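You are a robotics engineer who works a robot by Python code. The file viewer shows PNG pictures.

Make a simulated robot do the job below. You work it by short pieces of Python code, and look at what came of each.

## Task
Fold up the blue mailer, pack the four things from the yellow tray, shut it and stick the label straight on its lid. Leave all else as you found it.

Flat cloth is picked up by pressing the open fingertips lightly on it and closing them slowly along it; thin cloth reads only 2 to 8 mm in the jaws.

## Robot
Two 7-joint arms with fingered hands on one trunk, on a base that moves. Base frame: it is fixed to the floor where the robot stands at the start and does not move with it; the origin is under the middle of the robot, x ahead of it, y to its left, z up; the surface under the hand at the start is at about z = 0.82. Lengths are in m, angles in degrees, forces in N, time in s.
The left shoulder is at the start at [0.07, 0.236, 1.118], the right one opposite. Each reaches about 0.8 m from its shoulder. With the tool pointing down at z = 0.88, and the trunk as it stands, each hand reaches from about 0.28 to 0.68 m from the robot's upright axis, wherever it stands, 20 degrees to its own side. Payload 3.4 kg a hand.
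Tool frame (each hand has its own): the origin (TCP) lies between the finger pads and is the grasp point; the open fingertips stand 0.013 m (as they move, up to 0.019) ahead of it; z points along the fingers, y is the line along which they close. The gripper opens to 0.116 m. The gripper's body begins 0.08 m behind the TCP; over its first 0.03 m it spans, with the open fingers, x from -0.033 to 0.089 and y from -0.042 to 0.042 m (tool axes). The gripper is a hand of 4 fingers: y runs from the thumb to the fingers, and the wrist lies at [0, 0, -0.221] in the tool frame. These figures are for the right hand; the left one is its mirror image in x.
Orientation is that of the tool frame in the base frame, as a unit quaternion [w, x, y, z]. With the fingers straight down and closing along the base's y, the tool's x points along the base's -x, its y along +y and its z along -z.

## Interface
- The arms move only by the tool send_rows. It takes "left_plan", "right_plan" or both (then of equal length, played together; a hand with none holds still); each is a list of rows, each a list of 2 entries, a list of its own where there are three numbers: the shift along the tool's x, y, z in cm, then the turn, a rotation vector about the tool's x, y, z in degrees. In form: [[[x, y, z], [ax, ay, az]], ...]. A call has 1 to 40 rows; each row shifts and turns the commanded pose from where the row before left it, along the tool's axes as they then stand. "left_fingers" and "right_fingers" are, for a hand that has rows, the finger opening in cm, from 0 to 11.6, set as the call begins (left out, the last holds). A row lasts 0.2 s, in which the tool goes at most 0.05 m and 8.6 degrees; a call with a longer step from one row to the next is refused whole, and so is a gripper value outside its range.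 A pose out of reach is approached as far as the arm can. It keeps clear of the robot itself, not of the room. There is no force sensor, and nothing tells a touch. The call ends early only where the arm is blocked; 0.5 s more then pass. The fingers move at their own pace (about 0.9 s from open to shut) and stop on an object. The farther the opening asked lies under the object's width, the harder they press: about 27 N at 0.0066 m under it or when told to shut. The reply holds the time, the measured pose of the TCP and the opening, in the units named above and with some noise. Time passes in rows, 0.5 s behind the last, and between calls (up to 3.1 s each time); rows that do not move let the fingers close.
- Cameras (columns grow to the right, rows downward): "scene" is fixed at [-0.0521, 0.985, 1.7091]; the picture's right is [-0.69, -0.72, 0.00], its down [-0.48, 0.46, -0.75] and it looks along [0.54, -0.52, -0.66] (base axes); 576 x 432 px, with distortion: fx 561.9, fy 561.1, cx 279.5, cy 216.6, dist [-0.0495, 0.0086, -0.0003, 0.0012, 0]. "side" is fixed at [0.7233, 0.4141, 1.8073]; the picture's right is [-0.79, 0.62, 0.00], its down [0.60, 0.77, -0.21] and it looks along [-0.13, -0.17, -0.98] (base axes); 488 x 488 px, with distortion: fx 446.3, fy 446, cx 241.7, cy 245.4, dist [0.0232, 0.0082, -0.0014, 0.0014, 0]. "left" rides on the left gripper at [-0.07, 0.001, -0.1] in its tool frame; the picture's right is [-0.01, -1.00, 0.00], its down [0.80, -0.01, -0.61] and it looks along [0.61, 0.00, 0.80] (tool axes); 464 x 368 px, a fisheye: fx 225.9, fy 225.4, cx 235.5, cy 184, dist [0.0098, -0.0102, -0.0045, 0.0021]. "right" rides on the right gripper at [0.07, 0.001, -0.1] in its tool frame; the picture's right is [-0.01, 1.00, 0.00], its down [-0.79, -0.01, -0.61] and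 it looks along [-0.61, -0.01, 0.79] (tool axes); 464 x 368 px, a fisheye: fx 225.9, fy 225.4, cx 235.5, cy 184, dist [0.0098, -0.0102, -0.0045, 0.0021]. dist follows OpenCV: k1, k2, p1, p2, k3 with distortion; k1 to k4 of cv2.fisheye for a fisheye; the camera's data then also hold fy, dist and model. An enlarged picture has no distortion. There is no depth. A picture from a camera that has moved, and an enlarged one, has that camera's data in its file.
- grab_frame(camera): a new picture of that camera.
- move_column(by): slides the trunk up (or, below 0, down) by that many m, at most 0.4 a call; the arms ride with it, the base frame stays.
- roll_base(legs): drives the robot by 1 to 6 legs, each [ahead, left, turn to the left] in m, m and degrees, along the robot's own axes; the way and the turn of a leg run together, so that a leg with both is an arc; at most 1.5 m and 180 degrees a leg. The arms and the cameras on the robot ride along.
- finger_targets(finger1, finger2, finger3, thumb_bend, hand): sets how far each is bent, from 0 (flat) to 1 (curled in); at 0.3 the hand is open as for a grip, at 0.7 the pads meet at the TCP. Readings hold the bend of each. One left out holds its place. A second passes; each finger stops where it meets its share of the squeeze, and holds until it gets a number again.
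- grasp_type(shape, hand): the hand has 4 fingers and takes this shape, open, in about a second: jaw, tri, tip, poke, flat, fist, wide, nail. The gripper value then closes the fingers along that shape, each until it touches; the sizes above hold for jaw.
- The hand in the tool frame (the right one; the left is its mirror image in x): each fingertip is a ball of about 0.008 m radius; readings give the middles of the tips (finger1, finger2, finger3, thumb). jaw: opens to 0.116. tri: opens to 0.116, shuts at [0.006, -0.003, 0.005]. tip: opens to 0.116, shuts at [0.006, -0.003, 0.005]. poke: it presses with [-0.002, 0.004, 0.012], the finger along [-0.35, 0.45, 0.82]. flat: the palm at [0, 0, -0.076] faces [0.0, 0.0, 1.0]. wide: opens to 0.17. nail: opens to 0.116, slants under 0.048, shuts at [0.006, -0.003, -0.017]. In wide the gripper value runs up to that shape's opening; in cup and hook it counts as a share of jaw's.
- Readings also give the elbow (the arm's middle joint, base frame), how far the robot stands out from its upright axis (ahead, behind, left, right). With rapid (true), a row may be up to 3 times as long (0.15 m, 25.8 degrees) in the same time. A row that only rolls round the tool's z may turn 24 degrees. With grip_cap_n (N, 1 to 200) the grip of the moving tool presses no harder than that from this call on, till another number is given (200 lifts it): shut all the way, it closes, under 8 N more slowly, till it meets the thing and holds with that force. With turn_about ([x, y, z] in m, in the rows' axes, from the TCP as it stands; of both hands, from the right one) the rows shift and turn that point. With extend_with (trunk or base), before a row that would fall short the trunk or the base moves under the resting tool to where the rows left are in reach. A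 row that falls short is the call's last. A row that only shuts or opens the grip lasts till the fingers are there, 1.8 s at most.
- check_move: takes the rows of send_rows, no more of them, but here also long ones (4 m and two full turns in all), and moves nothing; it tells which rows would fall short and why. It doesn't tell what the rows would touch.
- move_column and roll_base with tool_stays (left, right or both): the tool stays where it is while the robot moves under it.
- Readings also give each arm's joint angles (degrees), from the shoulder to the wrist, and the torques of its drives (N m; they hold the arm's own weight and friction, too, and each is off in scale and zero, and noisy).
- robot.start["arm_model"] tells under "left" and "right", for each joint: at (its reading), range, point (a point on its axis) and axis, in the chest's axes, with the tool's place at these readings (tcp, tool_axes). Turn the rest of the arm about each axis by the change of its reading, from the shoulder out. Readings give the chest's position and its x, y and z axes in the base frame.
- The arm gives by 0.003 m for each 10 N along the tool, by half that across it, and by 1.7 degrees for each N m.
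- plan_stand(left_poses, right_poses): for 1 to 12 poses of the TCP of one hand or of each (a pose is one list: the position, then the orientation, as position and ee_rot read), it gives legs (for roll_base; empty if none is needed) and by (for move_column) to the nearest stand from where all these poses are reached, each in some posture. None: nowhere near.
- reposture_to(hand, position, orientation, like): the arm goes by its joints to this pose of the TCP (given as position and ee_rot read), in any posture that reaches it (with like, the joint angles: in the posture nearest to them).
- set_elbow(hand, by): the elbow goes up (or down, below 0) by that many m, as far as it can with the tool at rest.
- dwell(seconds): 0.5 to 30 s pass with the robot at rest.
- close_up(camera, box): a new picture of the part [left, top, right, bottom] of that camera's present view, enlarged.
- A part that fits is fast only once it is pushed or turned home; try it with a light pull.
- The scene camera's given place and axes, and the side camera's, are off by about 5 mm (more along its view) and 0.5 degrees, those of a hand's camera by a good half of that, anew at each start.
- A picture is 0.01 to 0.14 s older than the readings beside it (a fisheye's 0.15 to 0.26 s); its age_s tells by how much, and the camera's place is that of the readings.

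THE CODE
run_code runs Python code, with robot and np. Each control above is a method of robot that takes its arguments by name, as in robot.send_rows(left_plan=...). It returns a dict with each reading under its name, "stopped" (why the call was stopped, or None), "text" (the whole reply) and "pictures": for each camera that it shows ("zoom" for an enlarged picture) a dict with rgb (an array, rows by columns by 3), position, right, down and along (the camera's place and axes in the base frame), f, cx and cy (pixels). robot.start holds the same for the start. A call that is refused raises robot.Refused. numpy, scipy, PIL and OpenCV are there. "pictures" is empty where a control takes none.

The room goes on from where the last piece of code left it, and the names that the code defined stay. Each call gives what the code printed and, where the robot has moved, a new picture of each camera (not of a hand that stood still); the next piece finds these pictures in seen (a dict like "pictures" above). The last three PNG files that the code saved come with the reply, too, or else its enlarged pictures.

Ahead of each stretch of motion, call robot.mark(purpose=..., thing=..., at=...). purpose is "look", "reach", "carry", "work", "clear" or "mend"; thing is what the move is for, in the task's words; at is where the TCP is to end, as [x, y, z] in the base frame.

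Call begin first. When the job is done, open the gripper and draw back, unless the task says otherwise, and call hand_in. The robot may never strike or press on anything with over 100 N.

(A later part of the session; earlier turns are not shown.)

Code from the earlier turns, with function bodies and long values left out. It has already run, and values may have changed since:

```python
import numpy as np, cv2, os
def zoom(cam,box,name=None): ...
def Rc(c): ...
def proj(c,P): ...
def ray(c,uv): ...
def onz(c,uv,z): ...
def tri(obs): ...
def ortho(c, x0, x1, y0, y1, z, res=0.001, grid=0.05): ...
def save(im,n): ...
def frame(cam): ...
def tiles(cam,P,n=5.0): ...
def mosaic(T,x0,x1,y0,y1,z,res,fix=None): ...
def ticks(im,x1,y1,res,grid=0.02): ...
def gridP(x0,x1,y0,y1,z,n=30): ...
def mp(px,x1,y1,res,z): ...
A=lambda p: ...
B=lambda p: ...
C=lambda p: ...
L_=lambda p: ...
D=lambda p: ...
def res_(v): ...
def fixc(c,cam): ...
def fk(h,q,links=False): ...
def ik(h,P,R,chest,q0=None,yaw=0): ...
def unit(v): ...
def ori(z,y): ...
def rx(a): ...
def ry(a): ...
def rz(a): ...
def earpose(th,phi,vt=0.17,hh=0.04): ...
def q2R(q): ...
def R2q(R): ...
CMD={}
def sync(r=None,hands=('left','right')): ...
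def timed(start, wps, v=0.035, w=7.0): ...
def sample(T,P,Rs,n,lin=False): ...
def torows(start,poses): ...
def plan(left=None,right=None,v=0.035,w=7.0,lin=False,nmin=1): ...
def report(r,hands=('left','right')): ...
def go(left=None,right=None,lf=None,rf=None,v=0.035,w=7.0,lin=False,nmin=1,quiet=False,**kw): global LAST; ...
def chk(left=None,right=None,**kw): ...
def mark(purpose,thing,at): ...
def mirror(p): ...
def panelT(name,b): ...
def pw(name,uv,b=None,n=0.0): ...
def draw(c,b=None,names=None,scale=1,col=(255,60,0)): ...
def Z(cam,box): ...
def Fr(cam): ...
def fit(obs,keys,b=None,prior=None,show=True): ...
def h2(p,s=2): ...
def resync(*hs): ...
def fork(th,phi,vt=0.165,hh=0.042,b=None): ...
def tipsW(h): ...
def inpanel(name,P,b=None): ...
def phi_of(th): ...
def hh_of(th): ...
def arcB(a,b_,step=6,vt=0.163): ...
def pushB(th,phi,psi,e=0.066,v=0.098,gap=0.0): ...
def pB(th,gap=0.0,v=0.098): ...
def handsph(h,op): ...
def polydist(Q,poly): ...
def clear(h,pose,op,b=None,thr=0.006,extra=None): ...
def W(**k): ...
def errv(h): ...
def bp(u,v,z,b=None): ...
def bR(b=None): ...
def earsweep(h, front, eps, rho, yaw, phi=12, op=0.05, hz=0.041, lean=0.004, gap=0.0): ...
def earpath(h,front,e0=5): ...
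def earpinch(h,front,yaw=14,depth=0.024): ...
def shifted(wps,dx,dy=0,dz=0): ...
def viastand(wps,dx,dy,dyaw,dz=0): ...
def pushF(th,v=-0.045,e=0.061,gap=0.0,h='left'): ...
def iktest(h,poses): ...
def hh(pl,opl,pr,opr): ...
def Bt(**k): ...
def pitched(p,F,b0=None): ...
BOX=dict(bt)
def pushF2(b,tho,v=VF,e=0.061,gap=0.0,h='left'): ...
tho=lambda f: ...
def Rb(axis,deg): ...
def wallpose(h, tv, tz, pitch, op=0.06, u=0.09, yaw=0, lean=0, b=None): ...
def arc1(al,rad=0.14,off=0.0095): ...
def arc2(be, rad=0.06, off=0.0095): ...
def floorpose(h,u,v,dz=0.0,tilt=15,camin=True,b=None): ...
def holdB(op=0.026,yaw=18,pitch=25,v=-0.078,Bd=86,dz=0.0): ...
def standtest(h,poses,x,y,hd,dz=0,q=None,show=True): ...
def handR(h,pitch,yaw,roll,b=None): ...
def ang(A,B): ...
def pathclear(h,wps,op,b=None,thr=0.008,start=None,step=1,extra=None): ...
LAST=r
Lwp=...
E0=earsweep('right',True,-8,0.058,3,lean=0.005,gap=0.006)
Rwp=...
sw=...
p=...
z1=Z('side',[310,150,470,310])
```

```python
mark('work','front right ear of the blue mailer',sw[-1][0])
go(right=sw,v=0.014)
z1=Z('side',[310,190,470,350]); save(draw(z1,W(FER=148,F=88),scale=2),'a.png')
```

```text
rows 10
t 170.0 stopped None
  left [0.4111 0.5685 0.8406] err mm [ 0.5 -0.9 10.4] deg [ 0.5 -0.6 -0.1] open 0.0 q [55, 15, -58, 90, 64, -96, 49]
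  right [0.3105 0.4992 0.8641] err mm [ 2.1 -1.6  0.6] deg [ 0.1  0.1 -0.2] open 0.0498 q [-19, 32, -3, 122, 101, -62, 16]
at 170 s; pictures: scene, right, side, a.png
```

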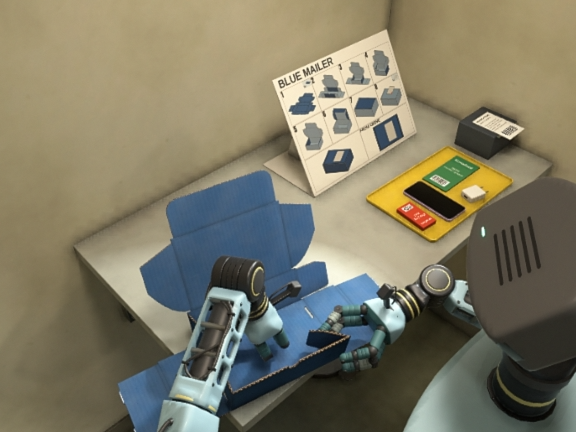

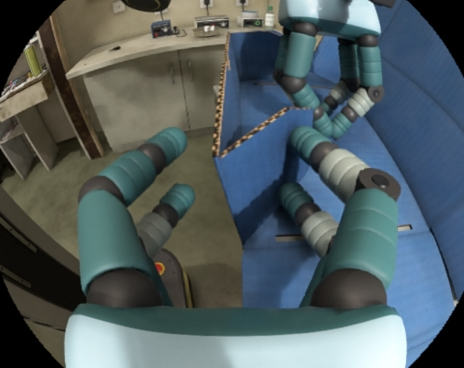

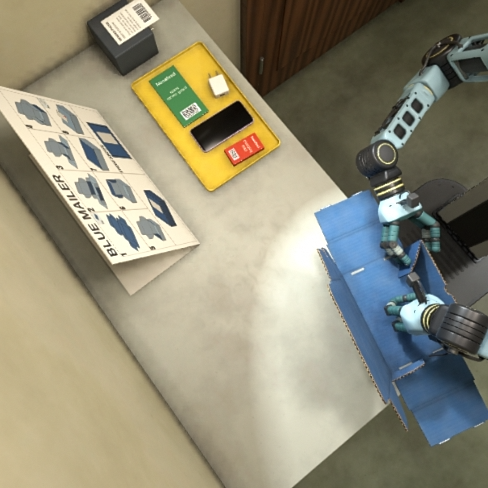

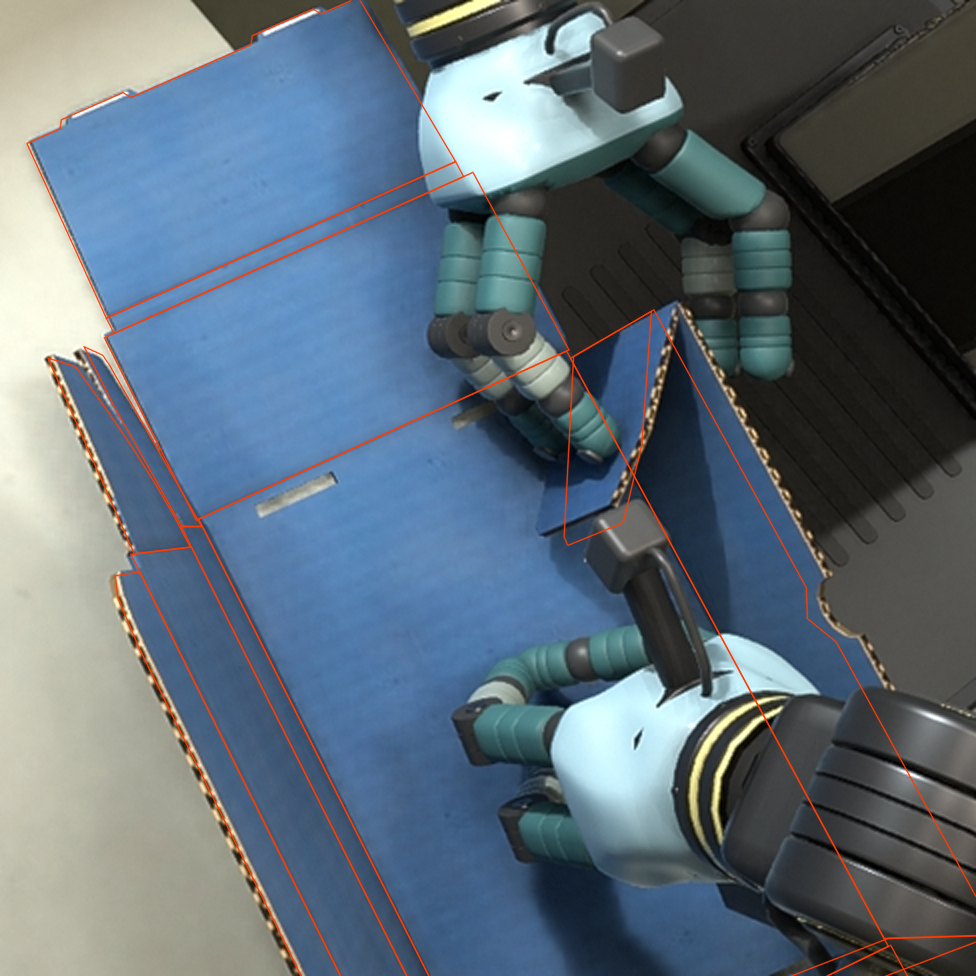

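```python
Pn=earpinch('right',True,0,0.026)
E1=earsweep('right',False,-6,0.058,-3,lean=0.02,gap=0.006)
out=[(bp(0.003,-0.13,0.043),handR('right',12,0,0)),(bp(0.05,-0.195,0.045),handR('right',12,0,0)),(bp(0.13,-0.215,0.045),handR('right',12,-2,0)),(bp(0.205,-0.21,0.044),handR('right',12,-3,0)),E1]
print(inpanel('base',E1[0]).round(3))
pathclear('right',out,0.05,W(FER=95),start=Pn)
iktest('right',out)
```

```text
[ 0.227 -0.174  0.042]
right 0 [ 0.001 -0.122  0.043] ['FER/f1tip -8']
right 8 [ 0.212 -0.206  0.044] ['BER/thtip 6']
right 9 [ 0.227 -0.174  0.042] ['BER/thmid 5']
[0.308 0.46  0.864] [-21.  33.   4. 121. 106. -67.  13.] 0.0 elbow [-0.04  0.2   0.9 ] wrist [0.26 0.25 0.91]
[0.339 0.386 0.866] [-15.  37.  10. 108. 114. -76.   9.] 0.0 elbow [-0.02  0.18  0.9 ] wrist [0.29 0.18 0.91]
[0.412 0.348 0.866] [  7.  41.  -1.  85. 118. -82.   5.] 0.0 elbow [0.07 0.17 0.92] wrist [0.37 0.14 0.91]
[0.486 0.335 0.866] [ 31.  37. -14.  59. 117. -88.  -2.] 0.0 elbow [0.15 0.19 0.94] wrist [0.45 0.12 0.91]
[0.516 0.364 0.864] [ 38.  31. -17.  51. 113. -87.  -3.] 0.0 elbow [0.18 0.21 0.95] wrist [0.48 0.15 0.91]
at 170 s; pictures: none, as the robot has not moved
```

```python
mark('work','front right ear of the blue mailer',Pn[0])
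go(right=[Pn],rf=0.3,grip_cap_n=12,nmin=5)
r=robot.dwell(seconds=2.0); LAST=r; print(r['right_opening'],r['time_s'])
mark('reach','back right ear of the blue mailer',E1[0])
go(right=[(bp(0.002,-0.105,0.042),handR('right',12,0,0),0.005),out[0]+(0.012,)]+out[1:],rf=5,grip_cap_n=200,v=0.03)
print(inpanel('base',tipsW('right')).round(3))
z1=Z('side',[290,160,450,320]); save(draw(z1,W(FER=95,F=84),scale=2),'a.png')
```

```text
rows 5
t 171.7 stopped None
  left [0.4111 0.5685 0.8406] err mm [ 0.5 -0.9 10.4] deg [ 0.5 -0.6 -0.1] open 0.0 q [55, 15, -58, 90, 64, -96, 49]
  right [0.3173 0.4984 0.8632] err mm [ 1.2 -2.2  0.7] deg [ 0.1  0.1 -0.2] open 0.0292 q [-17, 32, -3, 121, 101, -62, 17]
0.0102 173.7
rows 15
t 177.3 stopped None
  left [0.4114 0.5684 0.8404] err mm [ 0.8 -1.  10.2] deg [ 0.5 -0.5 -0.1] open 0.0 q [55, 15, -58, 90, 64, -97, 49]
  right [0.5172 0.3632 0.864 ] err mm [ 1.5 -1.   0.5] deg [ 0.1 -0.   0. ] open 0.05 q [38, 29, -12, 51, 108, -90, -2]
[[ 0.262 -0.165  0.06 ]
 [ 0.262 -0.172  0.023]
 [ 0.196 -0.176  0.023]
 [ 0.196 -0.168  0.06 ]]
at 177 s; pictures: scene, right, side, a.png
```

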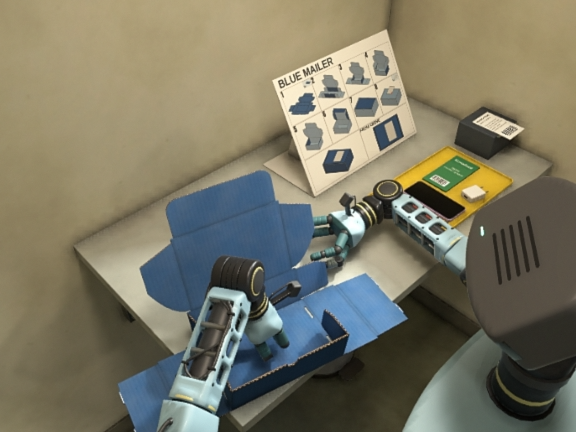

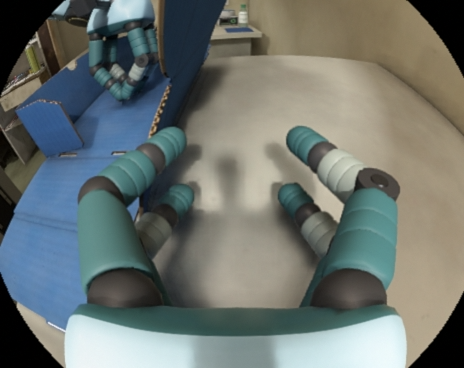

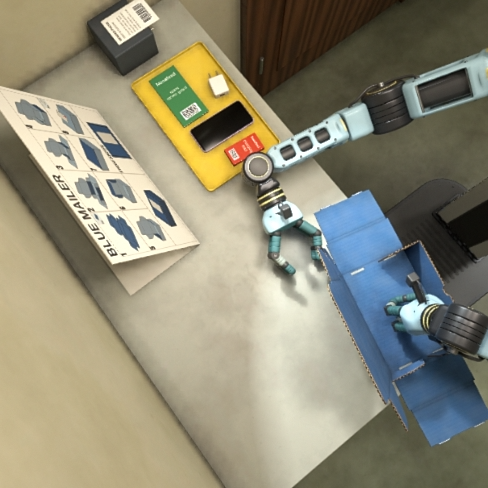

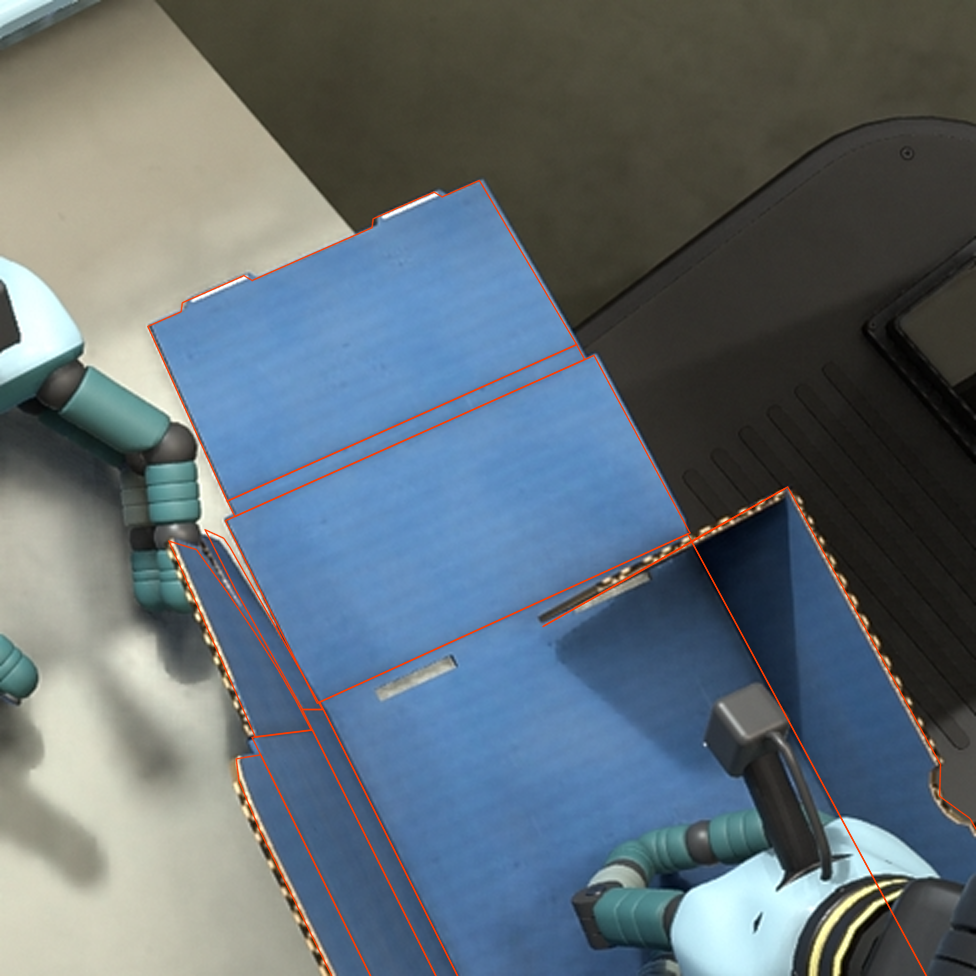

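```python
BOX.update(FER=94,F=84)
def holdB(op=0.026,yaw=18,pitch=25,v=-0.080,Bd=86.5,dz=0.0,roll=-6):
    R=bR().T@handR('right',pitch,yaw,roll); T=np.array([[0.019,op/2+0.008,0.005],[-0.019,op/2+0.008,0.005],[-0.019,-op/2-0.008,0.005],[0.019,-op/2-0.008,0.005]])@R.T
    p=np.array([0,v,0.011+dz-T[2,2]]); n=np.array([np.sin(np.radians(Bd)),0,-np.cos(np.radians(Bd))])
    d=((p+T[:2]-[0.153,0,0])@n).min(); p[0]+=(0.0095-d)/n[0]
    return (bp(*p),bR()@R),p+T
for ro in(-6,6): print(ro,holdB(roll=ro)[1].round(3))
sw=[earsweep('right',False,e,rho,yw,lean=ln,phi=ph) for e,rho,yw,ln,ph in[(5,.056,-3,0.012,12),(35,.054,0,0.006,12),(65,.051,4,0.004,13),(95,.048,8,0.004,14),(120,.045,12,0.004,16),(143,.042,15,0.004,18)]]
for p,e in zip(sw,(5,35,65,95,120,143)): print(e,inpanel('base',p[0]).round(3),clear('right',p,0.05,W(BER=e,B=86 if e>10 else 78)),hh(CMD['left'],0,p,0.05))
for ro in(-6,6): print(clear('right',holdB(roll=ro)[0],0.026,W(B=86.5,BER=158),thr=0.01),hh(CMD['left'],0,holdB(roll=ro)[0],0.026))
def jacF(h,dtau):
    q=LAST[h+'_joint angles']; a=LAST['chest axes'][0]; yaw=np.degrees(np.arctan2(a[1],a[0])); P,RT_,pts,ax=fk(h,q,True)
    J=np.array([np.cross(ax[i],P-pts[i]) for i in range(7)]); F=np.linalg.lstsq(J,np.array(dtau),rcond=None)[0]; return -(rz(yaw)@F)
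r=chk(right=sw+[holdB(roll=6)[0]])
```

```text
-6 [[ 0.166 -0.073  0.049]
 [ 0.164 -0.089  0.015]
 [ 0.124 -0.078  0.011]
 [ 0.125 -0.062  0.045]]
6 [[ 0.172 -0.076  0.041]
 [ 0.163 -0.09   0.007]
 [ 0.124 -0.075  0.011]
 [ 0.133 -0.061  0.045]]
5 [ 0.202 -0.175  0.042] ['BER/thmid -4'] ('cam', 'thtip', 144)
35 [ 0.168 -0.169  0.042] ['BER/thtip -1'] ('cam', 'thtip', 123)
65 [ 0.147 -0.152  0.042] ['BER/thtip -4'] ('cam', 'thtip', 100)
95 [ 0.14  -0.129  0.042] ['BER/thtip -5'] ('cam', 'thtip', 81)
120 [ 0.145 -0.112  0.042] ['BER/thtip -5'] ('f1kn', 'thtip', 68)
143 [ 0.155 -0.1    0.043] ['BER/thtip -5'] ('f1kn', 'thtip', 56)
['base/f3tip 2', 'B/f1mid 0', 'lid/f1mid 4', 'BER/thtip -1', 'DR/f1prox -3', 'table/f3tip 4'] ('f1kn', 'thtip', 38)
['base/f3tip 2', 'B/f2mid 0', 'BER/thtip -8', 'OR/f2mid 10', 'DR/f1prox 8', 'table/f2tip 0'] ('f1kn', 'thtip', 40)
6 every row is in reach
right fingertips at the last pose, as now bent (base frame): [[0.497, 0.465, 0.861], [0.484, 0.454, 0.827], [0.43, 0.491, 0.833], [0.441, 0.502, 0.867]]
at 177 s; pictures: scene, side
```

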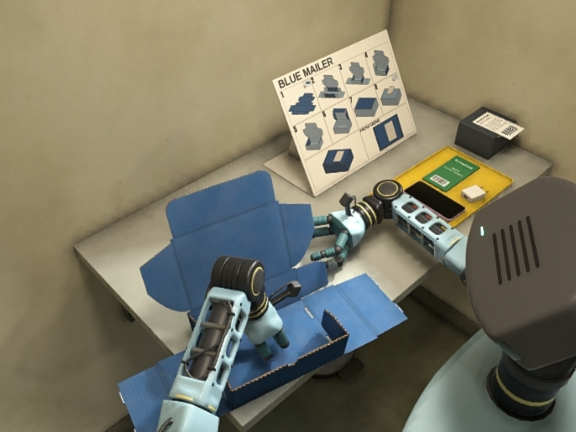

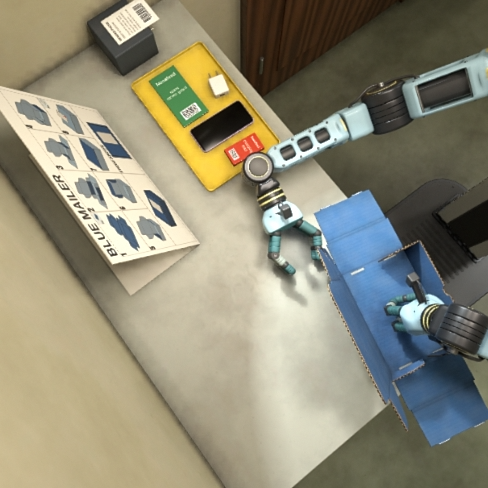

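```python
for yw in(10,14,18):
  for ph in(18,21):
    H=holdB(yaw=yw,pitch=ph,roll=-3); print(yw,ph,clear('right',H[0],0.026,W(B=86.5,BER=158),thr=0.009),H[1][:,2].round(3))
mark('work','back right ear of the blue mailer',sw[-1][0])
go(right=sw,v=0.014)
z1=Z('side',[290,190,450,350]); save(draw(z1,W(BER=140,B=80),scale=2),'a.png')
```

```text
10 18 ['base/f3tip 2', 'B/f1tip 1', 'BER/thtip 2', 'DR/f1prox 8', 'table/f3tip 4'] [0.049 0.013 0.011 0.047]
10 21 ['base/f3tip 2', 'B/f1tip 1', 'BER/thtip 2', 'DR/f1prox 4', 'table/f3tip 4'] [0.048 0.013 0.011 0.046]
14 18 ['base/f3tip 2', 'B/f1tip 0', 'lid/f1mid 9', 'BER/thtip 1', 'DR/f1prox 6', 'table/f3tip 4'] [0.049 0.013 0.011 0.047]
14 21 ['base/f3tip 2', 'B/f1tip 0', 'lid/f1mid 8', 'BER/thtip 1', 'DR/f1prox 4', 'table/f3tip 4'] [0.048 0.013 0.011 0.046]
18 18 ['base/f3tip 2', 'B/f1mid 0', 'lid/f1mid 8', 'FER/f3kn 9', 'BER/thtip -0', 'DR/f1prox 6', 'table/f3tip 4'] [0.049 0.013 0.011 0.047]
18 21 ['base/f3tip 2', 'B/f2mid 0', 'lid/f1mid 7', 'FER/f3kn 9', 'BER/thtip -1', 'DR/f1prox 3', 'table/f3tip 4'] [0.048 0.013 0.011 0.046]
rows 11
t 180.2 stopped None
  left [0.4114 0.5684 0.8404] err mm [ 0.8 -1.  10.2] deg [ 0.6 -0.5 -0.1] open 0.0 q [55, 15, -58, 90, 64, -96, 49]
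  right [0.4655 0.4526 0.8643] err mm [ 2.2 -0.8  0.3] deg [-0.  -0.1  0. ] open 0.0512 q [7, 33, -10, 103, 92, -55, 30]
at 180 s; pictures: scene, right, side, a.png
```

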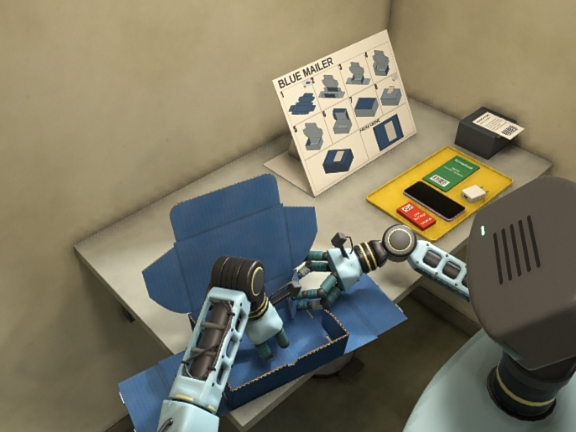

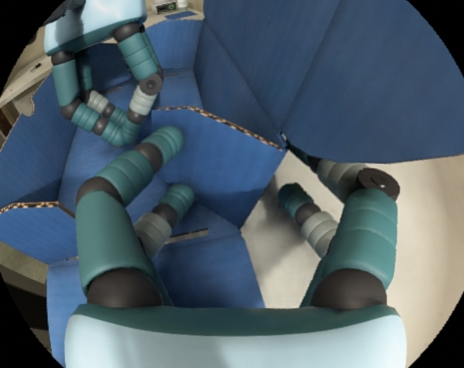

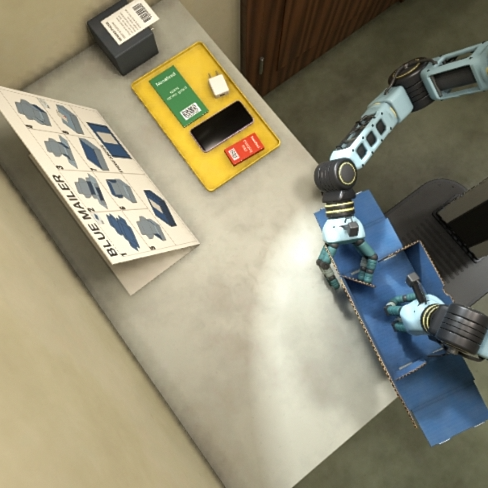

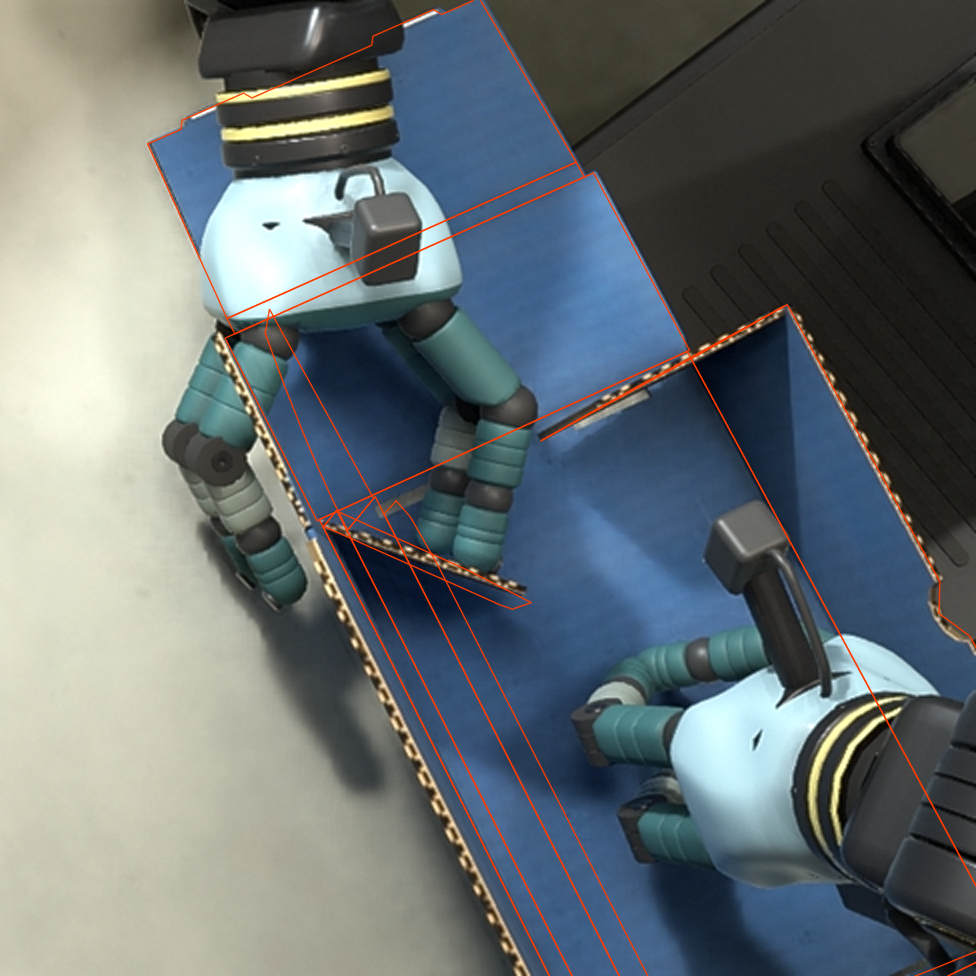

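```python
resync('right')
HK=dict(yaw=14,pitch=19,roll=-3,v=-0.079)
H=holdB(dz=0.005,**HK)[0]
mark('work','back wall and back right ear of the blue mailer',holdB(**HK)[0][0])
go(right=[H],rf=2.5,nmin=6)
t0=np.array(LAST['right_joint torques']); print(inpanel('base',tipsW('right')).round(3))
go(right=[holdB(dz=-0.009,**HK)[0]],nmin=3)
print(jacF('right',np.array(LAST['right_joint torques'])-t0).round(1),inpanel('base',tipsW('right')).round(3))
z1=Z('side',[290,190,450,350]); save(draw(z1,W(BER=158,B=86.5),scale=2),'a.png')
cc=Fr('scene'); save(draw(cc,W(BER=158,B=86.5),scale=2),'b.png')
```

```text
rows 6
t 182.0 stopped None
  left [0.4114 0.5685 0.8404] err mm [ 0.8 -0.9 10.2] deg [ 0.5 -0.5 -0.1] open 0.0 q [55, 15, -58, 90, 64, -96, 49]
  right [0.4567 0.4758 0.8586] err mm [-0.5 -0.9  0.5] deg [ 0.   0.  -0.1] open 0.0227 q [6, 32, -13, 105, 88, -53, 29]
[[ 0.162 -0.073  0.054]
 [ 0.161 -0.087  0.019]
 [ 0.128 -0.079  0.017]
 [ 0.126 -0.066  0.052]]
rows 3
t 183.0 stopped None
  left [0.4112 0.5686 0.8404] err mm [ 0.6 -0.8 10.2] deg [ 0.4 -0.7 -0.1] open 0.0 q [55, 15, -58, 90, 64, -96, 49]
  right [0.4555 0.4775 0.8494] err mm [-0.9  0.6  5.3] deg [ 0.7 -0.1 -0.4] open 0.0237 q [6, 31, -14, 103, 89, -53, 27]
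[-0.7  1.3 17.5] [[ 0.163 -0.072  0.045]
 [ 0.163 -0.085  0.01 ]
 [ 0.124 -0.077  0.008]
 [ 0.124 -0.063  0.043]]
at 183 s; pictures: scene, right, side, a.png, b.png
```

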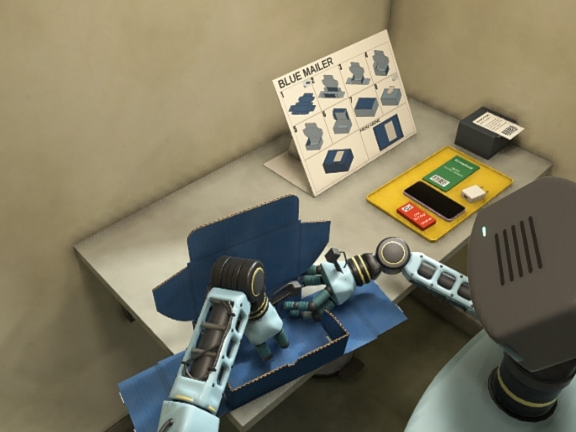

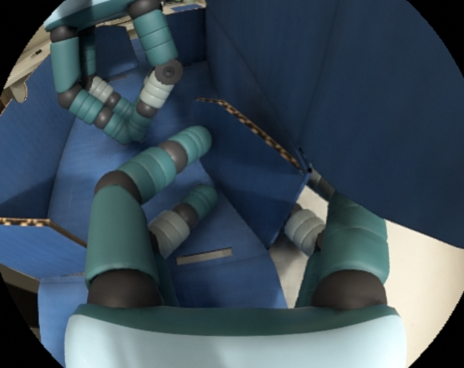

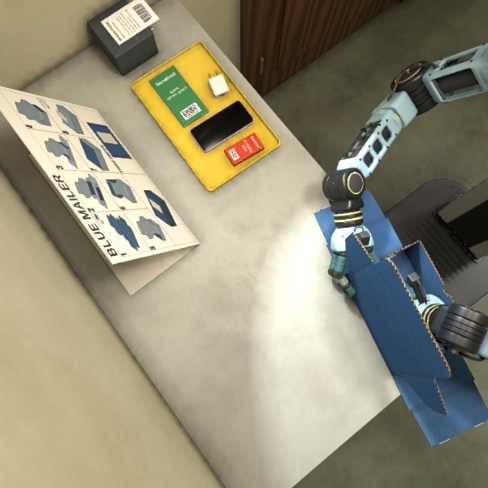

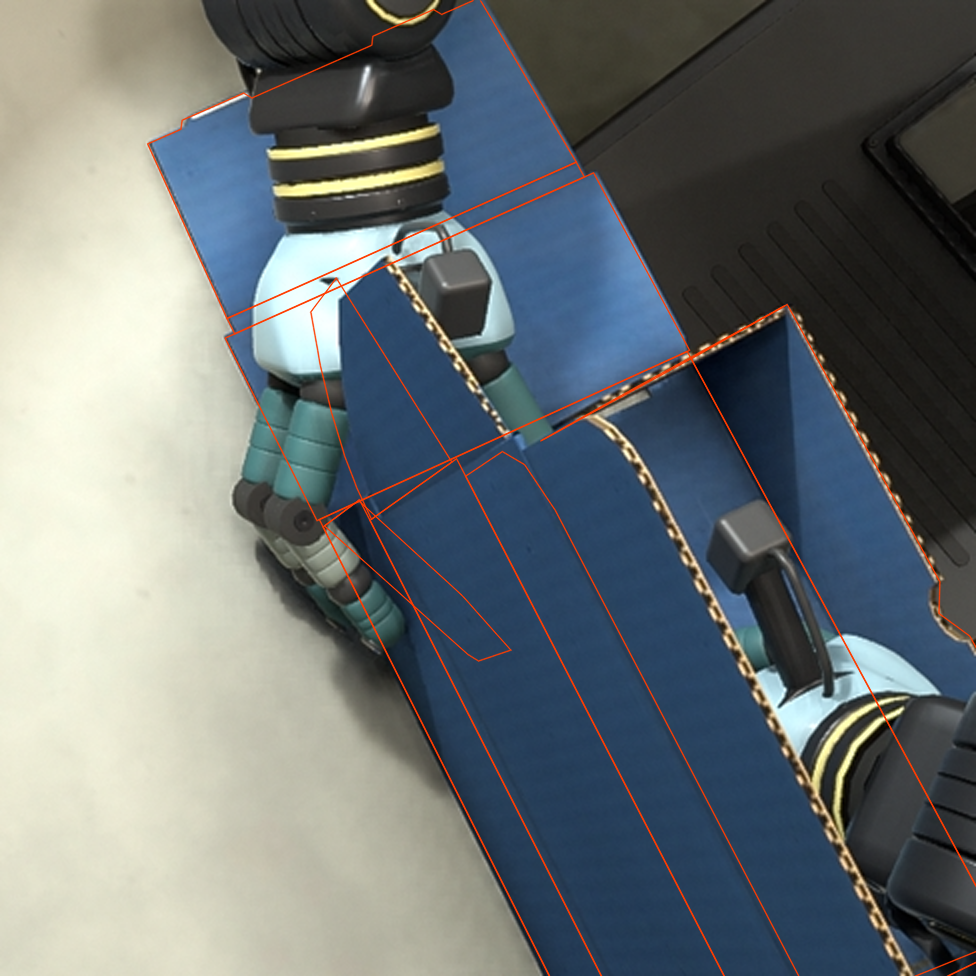

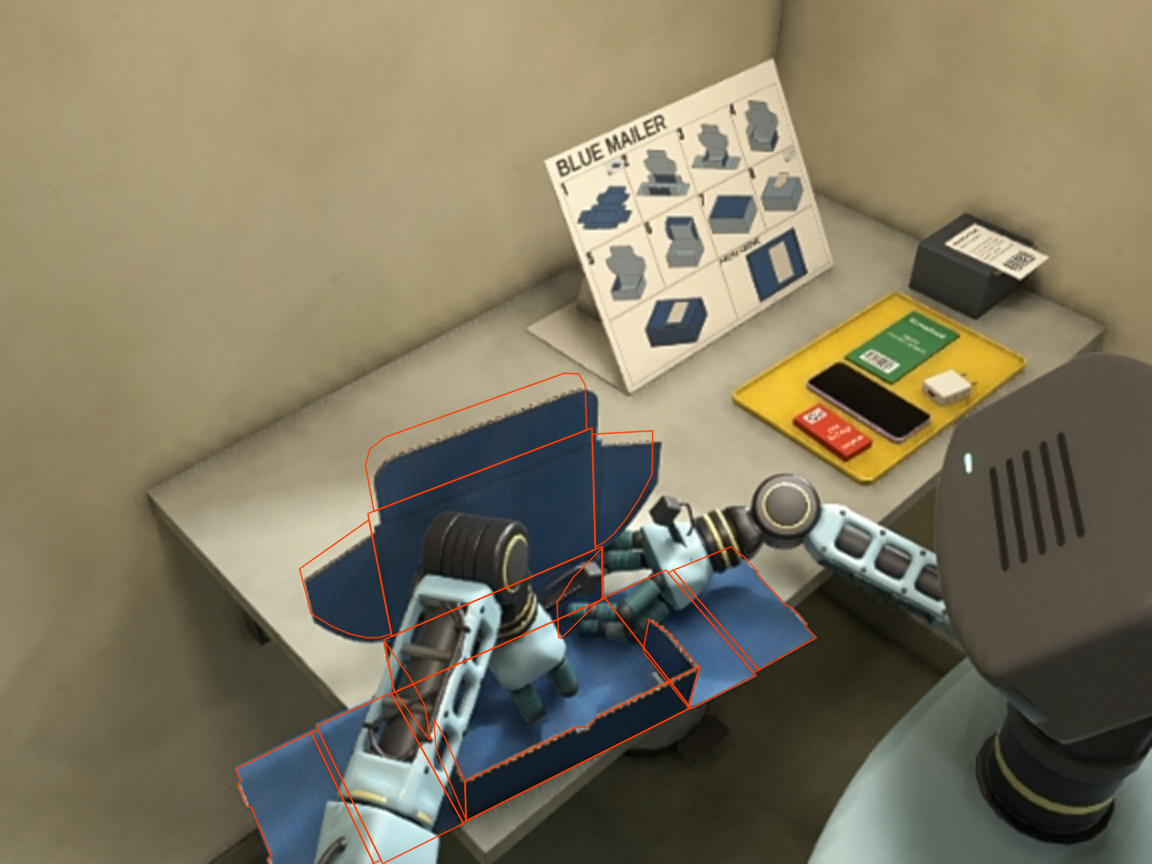

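```python
cr=Fr('right')
obs=[(z1,'DR',(0.347,-0.1725),h2((390,262))),(z1,'DR',(0.294,-0.1725),h2((340,299))),(z1,'DR',(0.37,-0.1075),h2((506,434))),(cc,'DL',(0.347,0.1725),h2((306,581))),(cc,'DR',(0.347,-0.1725),h2((660,443))),(z1,'BER',(0.226,-0.1152),h2((364,499))),(cr,'BER',(0.223,-0.162),(218,100)),(cr,'BER',(0.21,-0.187),(196,98)),(cr,'BER',(0.226,-0.1152),(305,168))]
b=fit(obs,['B','lid','BER'],W(B=89,BER=150))
save(draw(cr,b,scale=2),'a.png'); cl=Fr('left'); save(draw(cl,b,scale=2),'b.png')
```

```text
{'B': 89.0, 'lid': 2.6, 'BER': 158.6} res [-3.2, -3.0, -0.3, -0.3, 1.4, 0.7, -0.1, -0.0, 0.9, -1.6, 1.3, -1.4, 3.9, 3.6, -0.2, 2.9, 0.4, 7.4]
at 183 s; pictures: a.png, b.png
```

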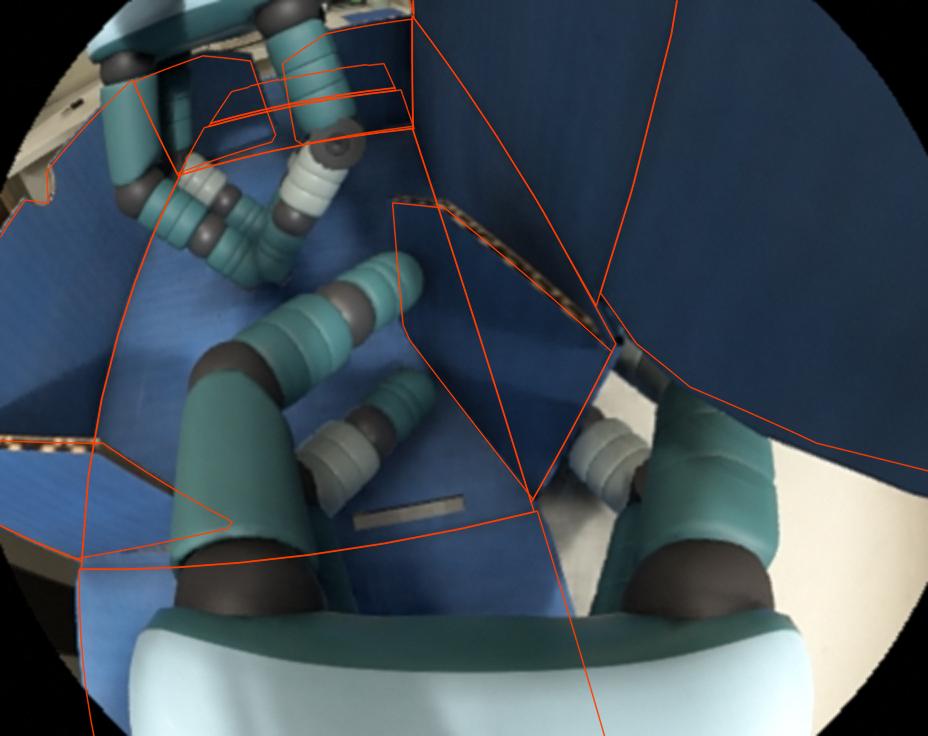

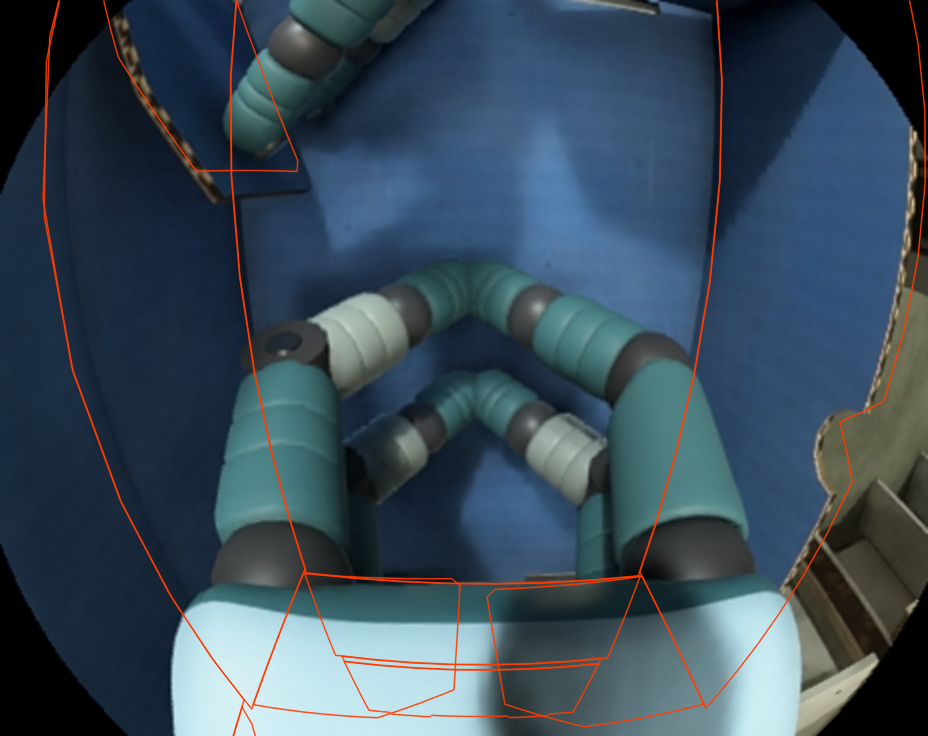

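```python
BOX.update(B=86,lid=1,BER=160)
U0=wallpose('left',0.257,-0.028,15,u=0.085,yaw=20)
print([(r,round(ang(U0[1],handR('left',15,20,r)))) for r in(90,-90)],inpanel('base',U0[0]).round(3))
Lwp=[floorpose('left',0.074,0.003,0.035),(bp(0.066,0.04,0.105),handR('left',70,2,10)),(bp(0.06,0.15,0.125),handR('left',52,8,42)),(bp(0.06,0.275,0.07),handR('left',32,15,72)),(bp(0.07,0.298,-0.015),handR('left',20,20,86)),wallpose('left',0.285,-0.032,15,u=0.078,yaw=20),U0]
for i,w in enumerate(Lwp): print(i,clear('left',w,0.06 if i>1 else 0.03))
pl=pathclear('left',Lwp,0.06)
r=chk(left=Lwp); iktest('left',Lwp)
```

```text
[(90, 5), (-90, 175)] [ 0.083  0.271 -0.063]
0 []
1 []
2 []
3 []
4 []
5 []
6 ['IL/f1mid 4']
left 13 [0.064 0.288 0.039] ['IL/thtip 8']
left 15 [ 0.072  0.299 -0.034] ['IL/f1tip -5']
left 17 [ 0.083  0.271 -0.063] ['IL/f1mid 4']
18 left hand would fall short: row 17 (row 17: the arm is stretched; short by 0.006 m and 1.0 degrees; another posture of the arm reaches the last pose; with extend_with the robot looks for a place from which the rows are in reach)
left fingertips at the last pose, as now bent (base frame): [[0.464, 0.824, 0.762], [0.501, 0.829, 0.763], [0.502, 0.831, 0.754], [0.465, 0.827, 0.753]]
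[0.409 0.573 0.876] [ 71.  22. -72.  91.  81. -88.  53.] 0.0 elbow [0.28 0.89 1.04] wrist [0.42 0.63 1.09]
[0.41  0.611 0.926] [ 84.  34. -81.  97.  98. -80.  42.] 0.0 elbow [0.27 0.94 1.1 ] wrist [0.43 0.68 1.13]
[0.43  0.719 0.946] [ 70.  55. -64.  98. 111. -78.  -8.] 0.0 elbow [0.2  1.03 1.07] wrist [0.44 0.85 1.12]
[0.46  0.84  0.892] [ 37.  54. -31.  75. 118. -86. -65.] 0.0 elbow [0.15 1.03 1.  ] wrist [0.46 1.03 1.01]
[0.475 0.86  0.806] [ 33.  40. -21.  48. 115. -92. -98.] 0.0 elbow [0.17 0.99 0.96] wrist [0.45 1.07 0.88]
[0.481 0.86  0.754] [  47.   29.  -23.   11.  111.  -98. -128.] 5.4 elbow [0.22 0.94 0.98] wrist [0.45 1.07 0.81]
[0.481 0.831 0.758] [  42.   27.  -14.   21.  103.  -97. -122.] 0.0 elbow [0.21 0.94 0.96] wrist [0.46 1.04 0.81]
at 183 s; pictures: scene, side
```

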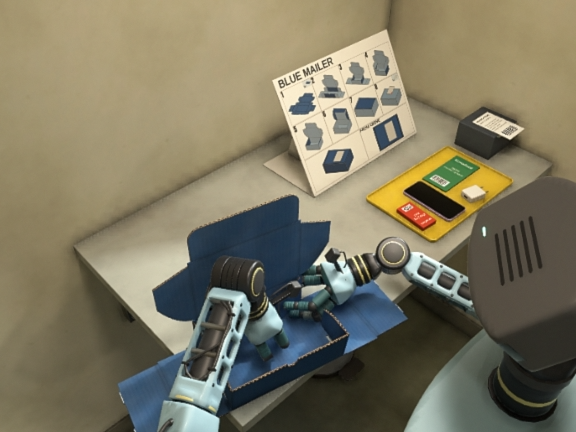

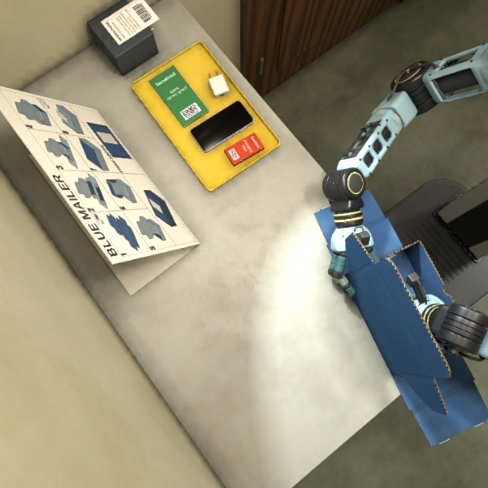

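```python
U0=wallpose('left',0.252,-0.028,15,u=0.055,yaw=30)
Lwp=[floorpose('left',0.074,0.003,0.035),(bp(0.066,0.04,0.105),handR('left',70,2,10)),(bp(0.05,0.15,0.125),handR('left',52,10,42)),(bp(0.03,0.27,0.07),handR('left',32,22,72)),wallpose('left',0.296,0.022,19,u=0.028,yaw=29),wallpose('left',0.292,-0.022,15,u=0.03,yaw=30),U0]
for i,w in enumerate(Lwp): print(i,clear('left',w,0.06 if i>1 else 0.03))
pl=pathclear('left',Lwp,0.06)
P1=[wallpose('left',*arc1(a,0.137),p,yaw=yw,u=u) for a,p,yw,u in[(5,15,29,0.056),(20,19,26,0.06),(35,28,22,0.064),(50,42,16,0.068),(65,56,10,0.072),(80,70,5,0.075),(91,79,2,0.0765)]]
for p,a in zip(P1,(5,20,35,50,65,80,91)): print(a,clear('left',p,0.06,W(OL=min(a,90))))
r=chk(left=Lwp+P1); iktest('left',Lwp+P1)
```

```text
0 []
1 []
2 []
3 []
4 []
5 []
6 ['IL/f1kn -0']
left 16 [ 0.026  0.31  -0.039] ['IL/f1tip 7']
left 18 [ 0.053  0.266 -0.064] ['IL/f1kn -0']
5 ['IL/f1mid -10']
20 ['IL/f1mid -7']
35 ['IL/f1mid -5']
50 ['IL/f1mid -4']
65 ['IL/f1mid -2']
80 ['IL/f1mid -2']
91 ['IL/f1mid -3']
30 every row is in reach
left fingertips at the last pose, as now bent (base frame): [[0.43, 0.726, 0.953], [0.467, 0.719, 0.954], [0.469, 0.727, 0.953], [0.433, 0.734, 0.952]]
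[0.409 0.573 0.876] [ 71.  22. -72.  91.  81. -88.  53.] 0.0 elbow [0.28 0.89 1.04] wrist [0.42 0.63 1.09]
[0.41  0.611 0.926] [ 84.  34. -81.  97.  98. -80.  42.] 0.0 elbow [0.27 0.94 1.1 ] wrist [0.43 0.68 1.13]
[0.42  0.721 0.946] [ 68.  58. -63. 102. 110. -76.  -5.] 0.0 elbow [0.19 1.04 1.07] wrist [0.43 0.86 1.12]
[0.429 0.843 0.892] [ 17.  58. -13.  91. 115. -79. -57.] 0.0 elbow [0.1  1.05 0.99] wrist [0.4  1.03 1.01]
[0.435 0.885 0.809] [   9.   41.    2.   69.  114.  -85. -104.] 0.0 elbow [0.09 1.   0.92] wrist [0.37 1.09 0.87]
[0.435 0.878 0.764] [  13.   35.    1.   57.  113.  -88. -112.] 0.0 elbow [0.1  0.98 0.91] wrist [0.37 1.08 0.81]
[0.45  0.834 0.758] [  13.   31.   -1.   60.  109.  -83. -110.] 0.0 elbow [0.11 0.96 0.9 ] wrist [0.39 1.04 0.81]
[0.452 0.837 0.788] [  13.   33.   -1.   65.  111.  -83. -105.] 0.0 elbow [0.1  0.97 0.91] wrist [0.39 1.04 0.84]
[0.456 0.833 0.825] [ 14.  39.  -5.  73. 112. -82. -98.] 0.0 elbow [0.11 0.99 0.92] wrist [0.41 1.04 0.89]
[0.458 0.823 0.861] [ 19.  47. -12.  82. 111. -79. -91.] 0.0 elbow [0.12 1.02 0.95] wrist [0.42 1.02 0.96]
[0.458 0.807 0.895] [ 35.  57. -30.  90. 108. -77. -81.] 0.0 elbow [0.14 1.04 1.  ] wrist [0.44 0.98 1.04]
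[0.457 0.783 0.924] [ 57.  57. -50.  94. 102. -82. -69.] 0.0 elbow [0.18 1.04 1.05] wrist [0.45 0.91 1.11]
[0.453 0.753 0.946] [ 82.  52. -75.  95. 101. -85. -59.] 0.0 elbow [0.22 1.02 1.11] wrist [0.45 0.83 1.15]
[0.449 0.728 0.956] [ 97.  45. -91.  94. 103. -86. -52.] 0.0 elbow [0.24 0.99 1.15] wrist [0.45 0.77 1.17]
at 183 s; pictures: scene, side
```

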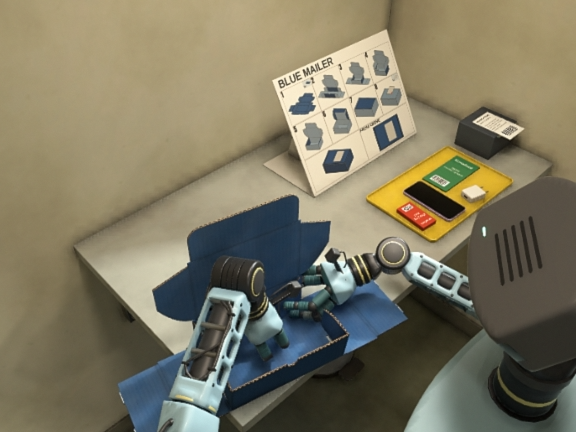

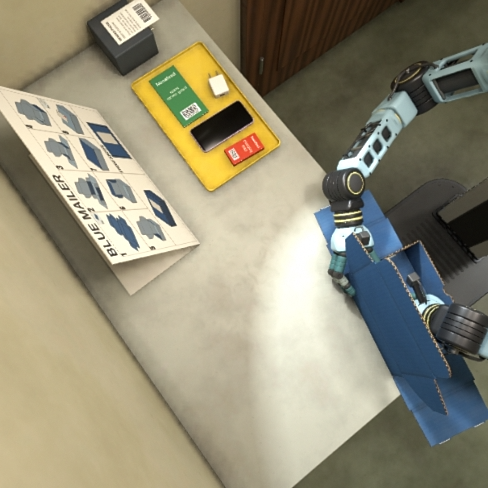

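```python
mark('work','back wall of the blue mailer',CMD['right'][0])
go(right=[(CMD['right'][0]+bR()@[0.0035,0,-0.0018],CMD['right'][1])],nmin=2)
print(jacF('right',np.array(LAST['right_joint torques'])-t0).round(1))
mark('reach','left side wall of the blue mailer',U0[0])
go(left=Lwp,lf=6)
print(inpanel('base',tipsW('left')).round(3)); tl0=np.array(LAST['left_joint torques'])
cc=Fr('scene'); save(draw(cc,scale=2),'b.png'); cl=Fr('left'); save(draw(cl,scale=2),'a.png')
```

```text
rows 2
t 183.8 stopped None
  left [0.4109 0.5687 0.8404] err mm [ 0.3 -0.7 10.2] deg [ 0.3 -0.9 -0.2] open 0.0 q [55, 16, -58, 90, 64, -96, 48]
  right [0.4581 0.4769 0.8493] err mm [-1.7  0.8  7. ] deg [ 0.9  0.2 -0.1] open 0.0238 q [7, 31, -14, 102, 90, -53, 26]
[-7.3 -0.1 22.7]
rows 19
t 188.8 stopped None
  left [0.4517 0.8339 0.7578] err mm [ 1.4  0.4 -0.1] deg [ 0.2 -0.1  0.1] open 0.0597 q [12, 33, -5, 62, 114, -80, -110]
  right [0.459  0.4774 0.85  ] err mm [-0.8  1.3  7.7] deg [ 0.8  0.6 -0. ] open 0.024 q [7, 31, -14, 102, 90, -54, 27]
[[ 0.041  0.244 -0.03 ]
 [ 0.073  0.262 -0.026]
 [ 0.072  0.281 -0.098]
 [ 0.04   0.263 -0.104]]
at 189 s; pictures: scene, left, side, b.png, a.png
```

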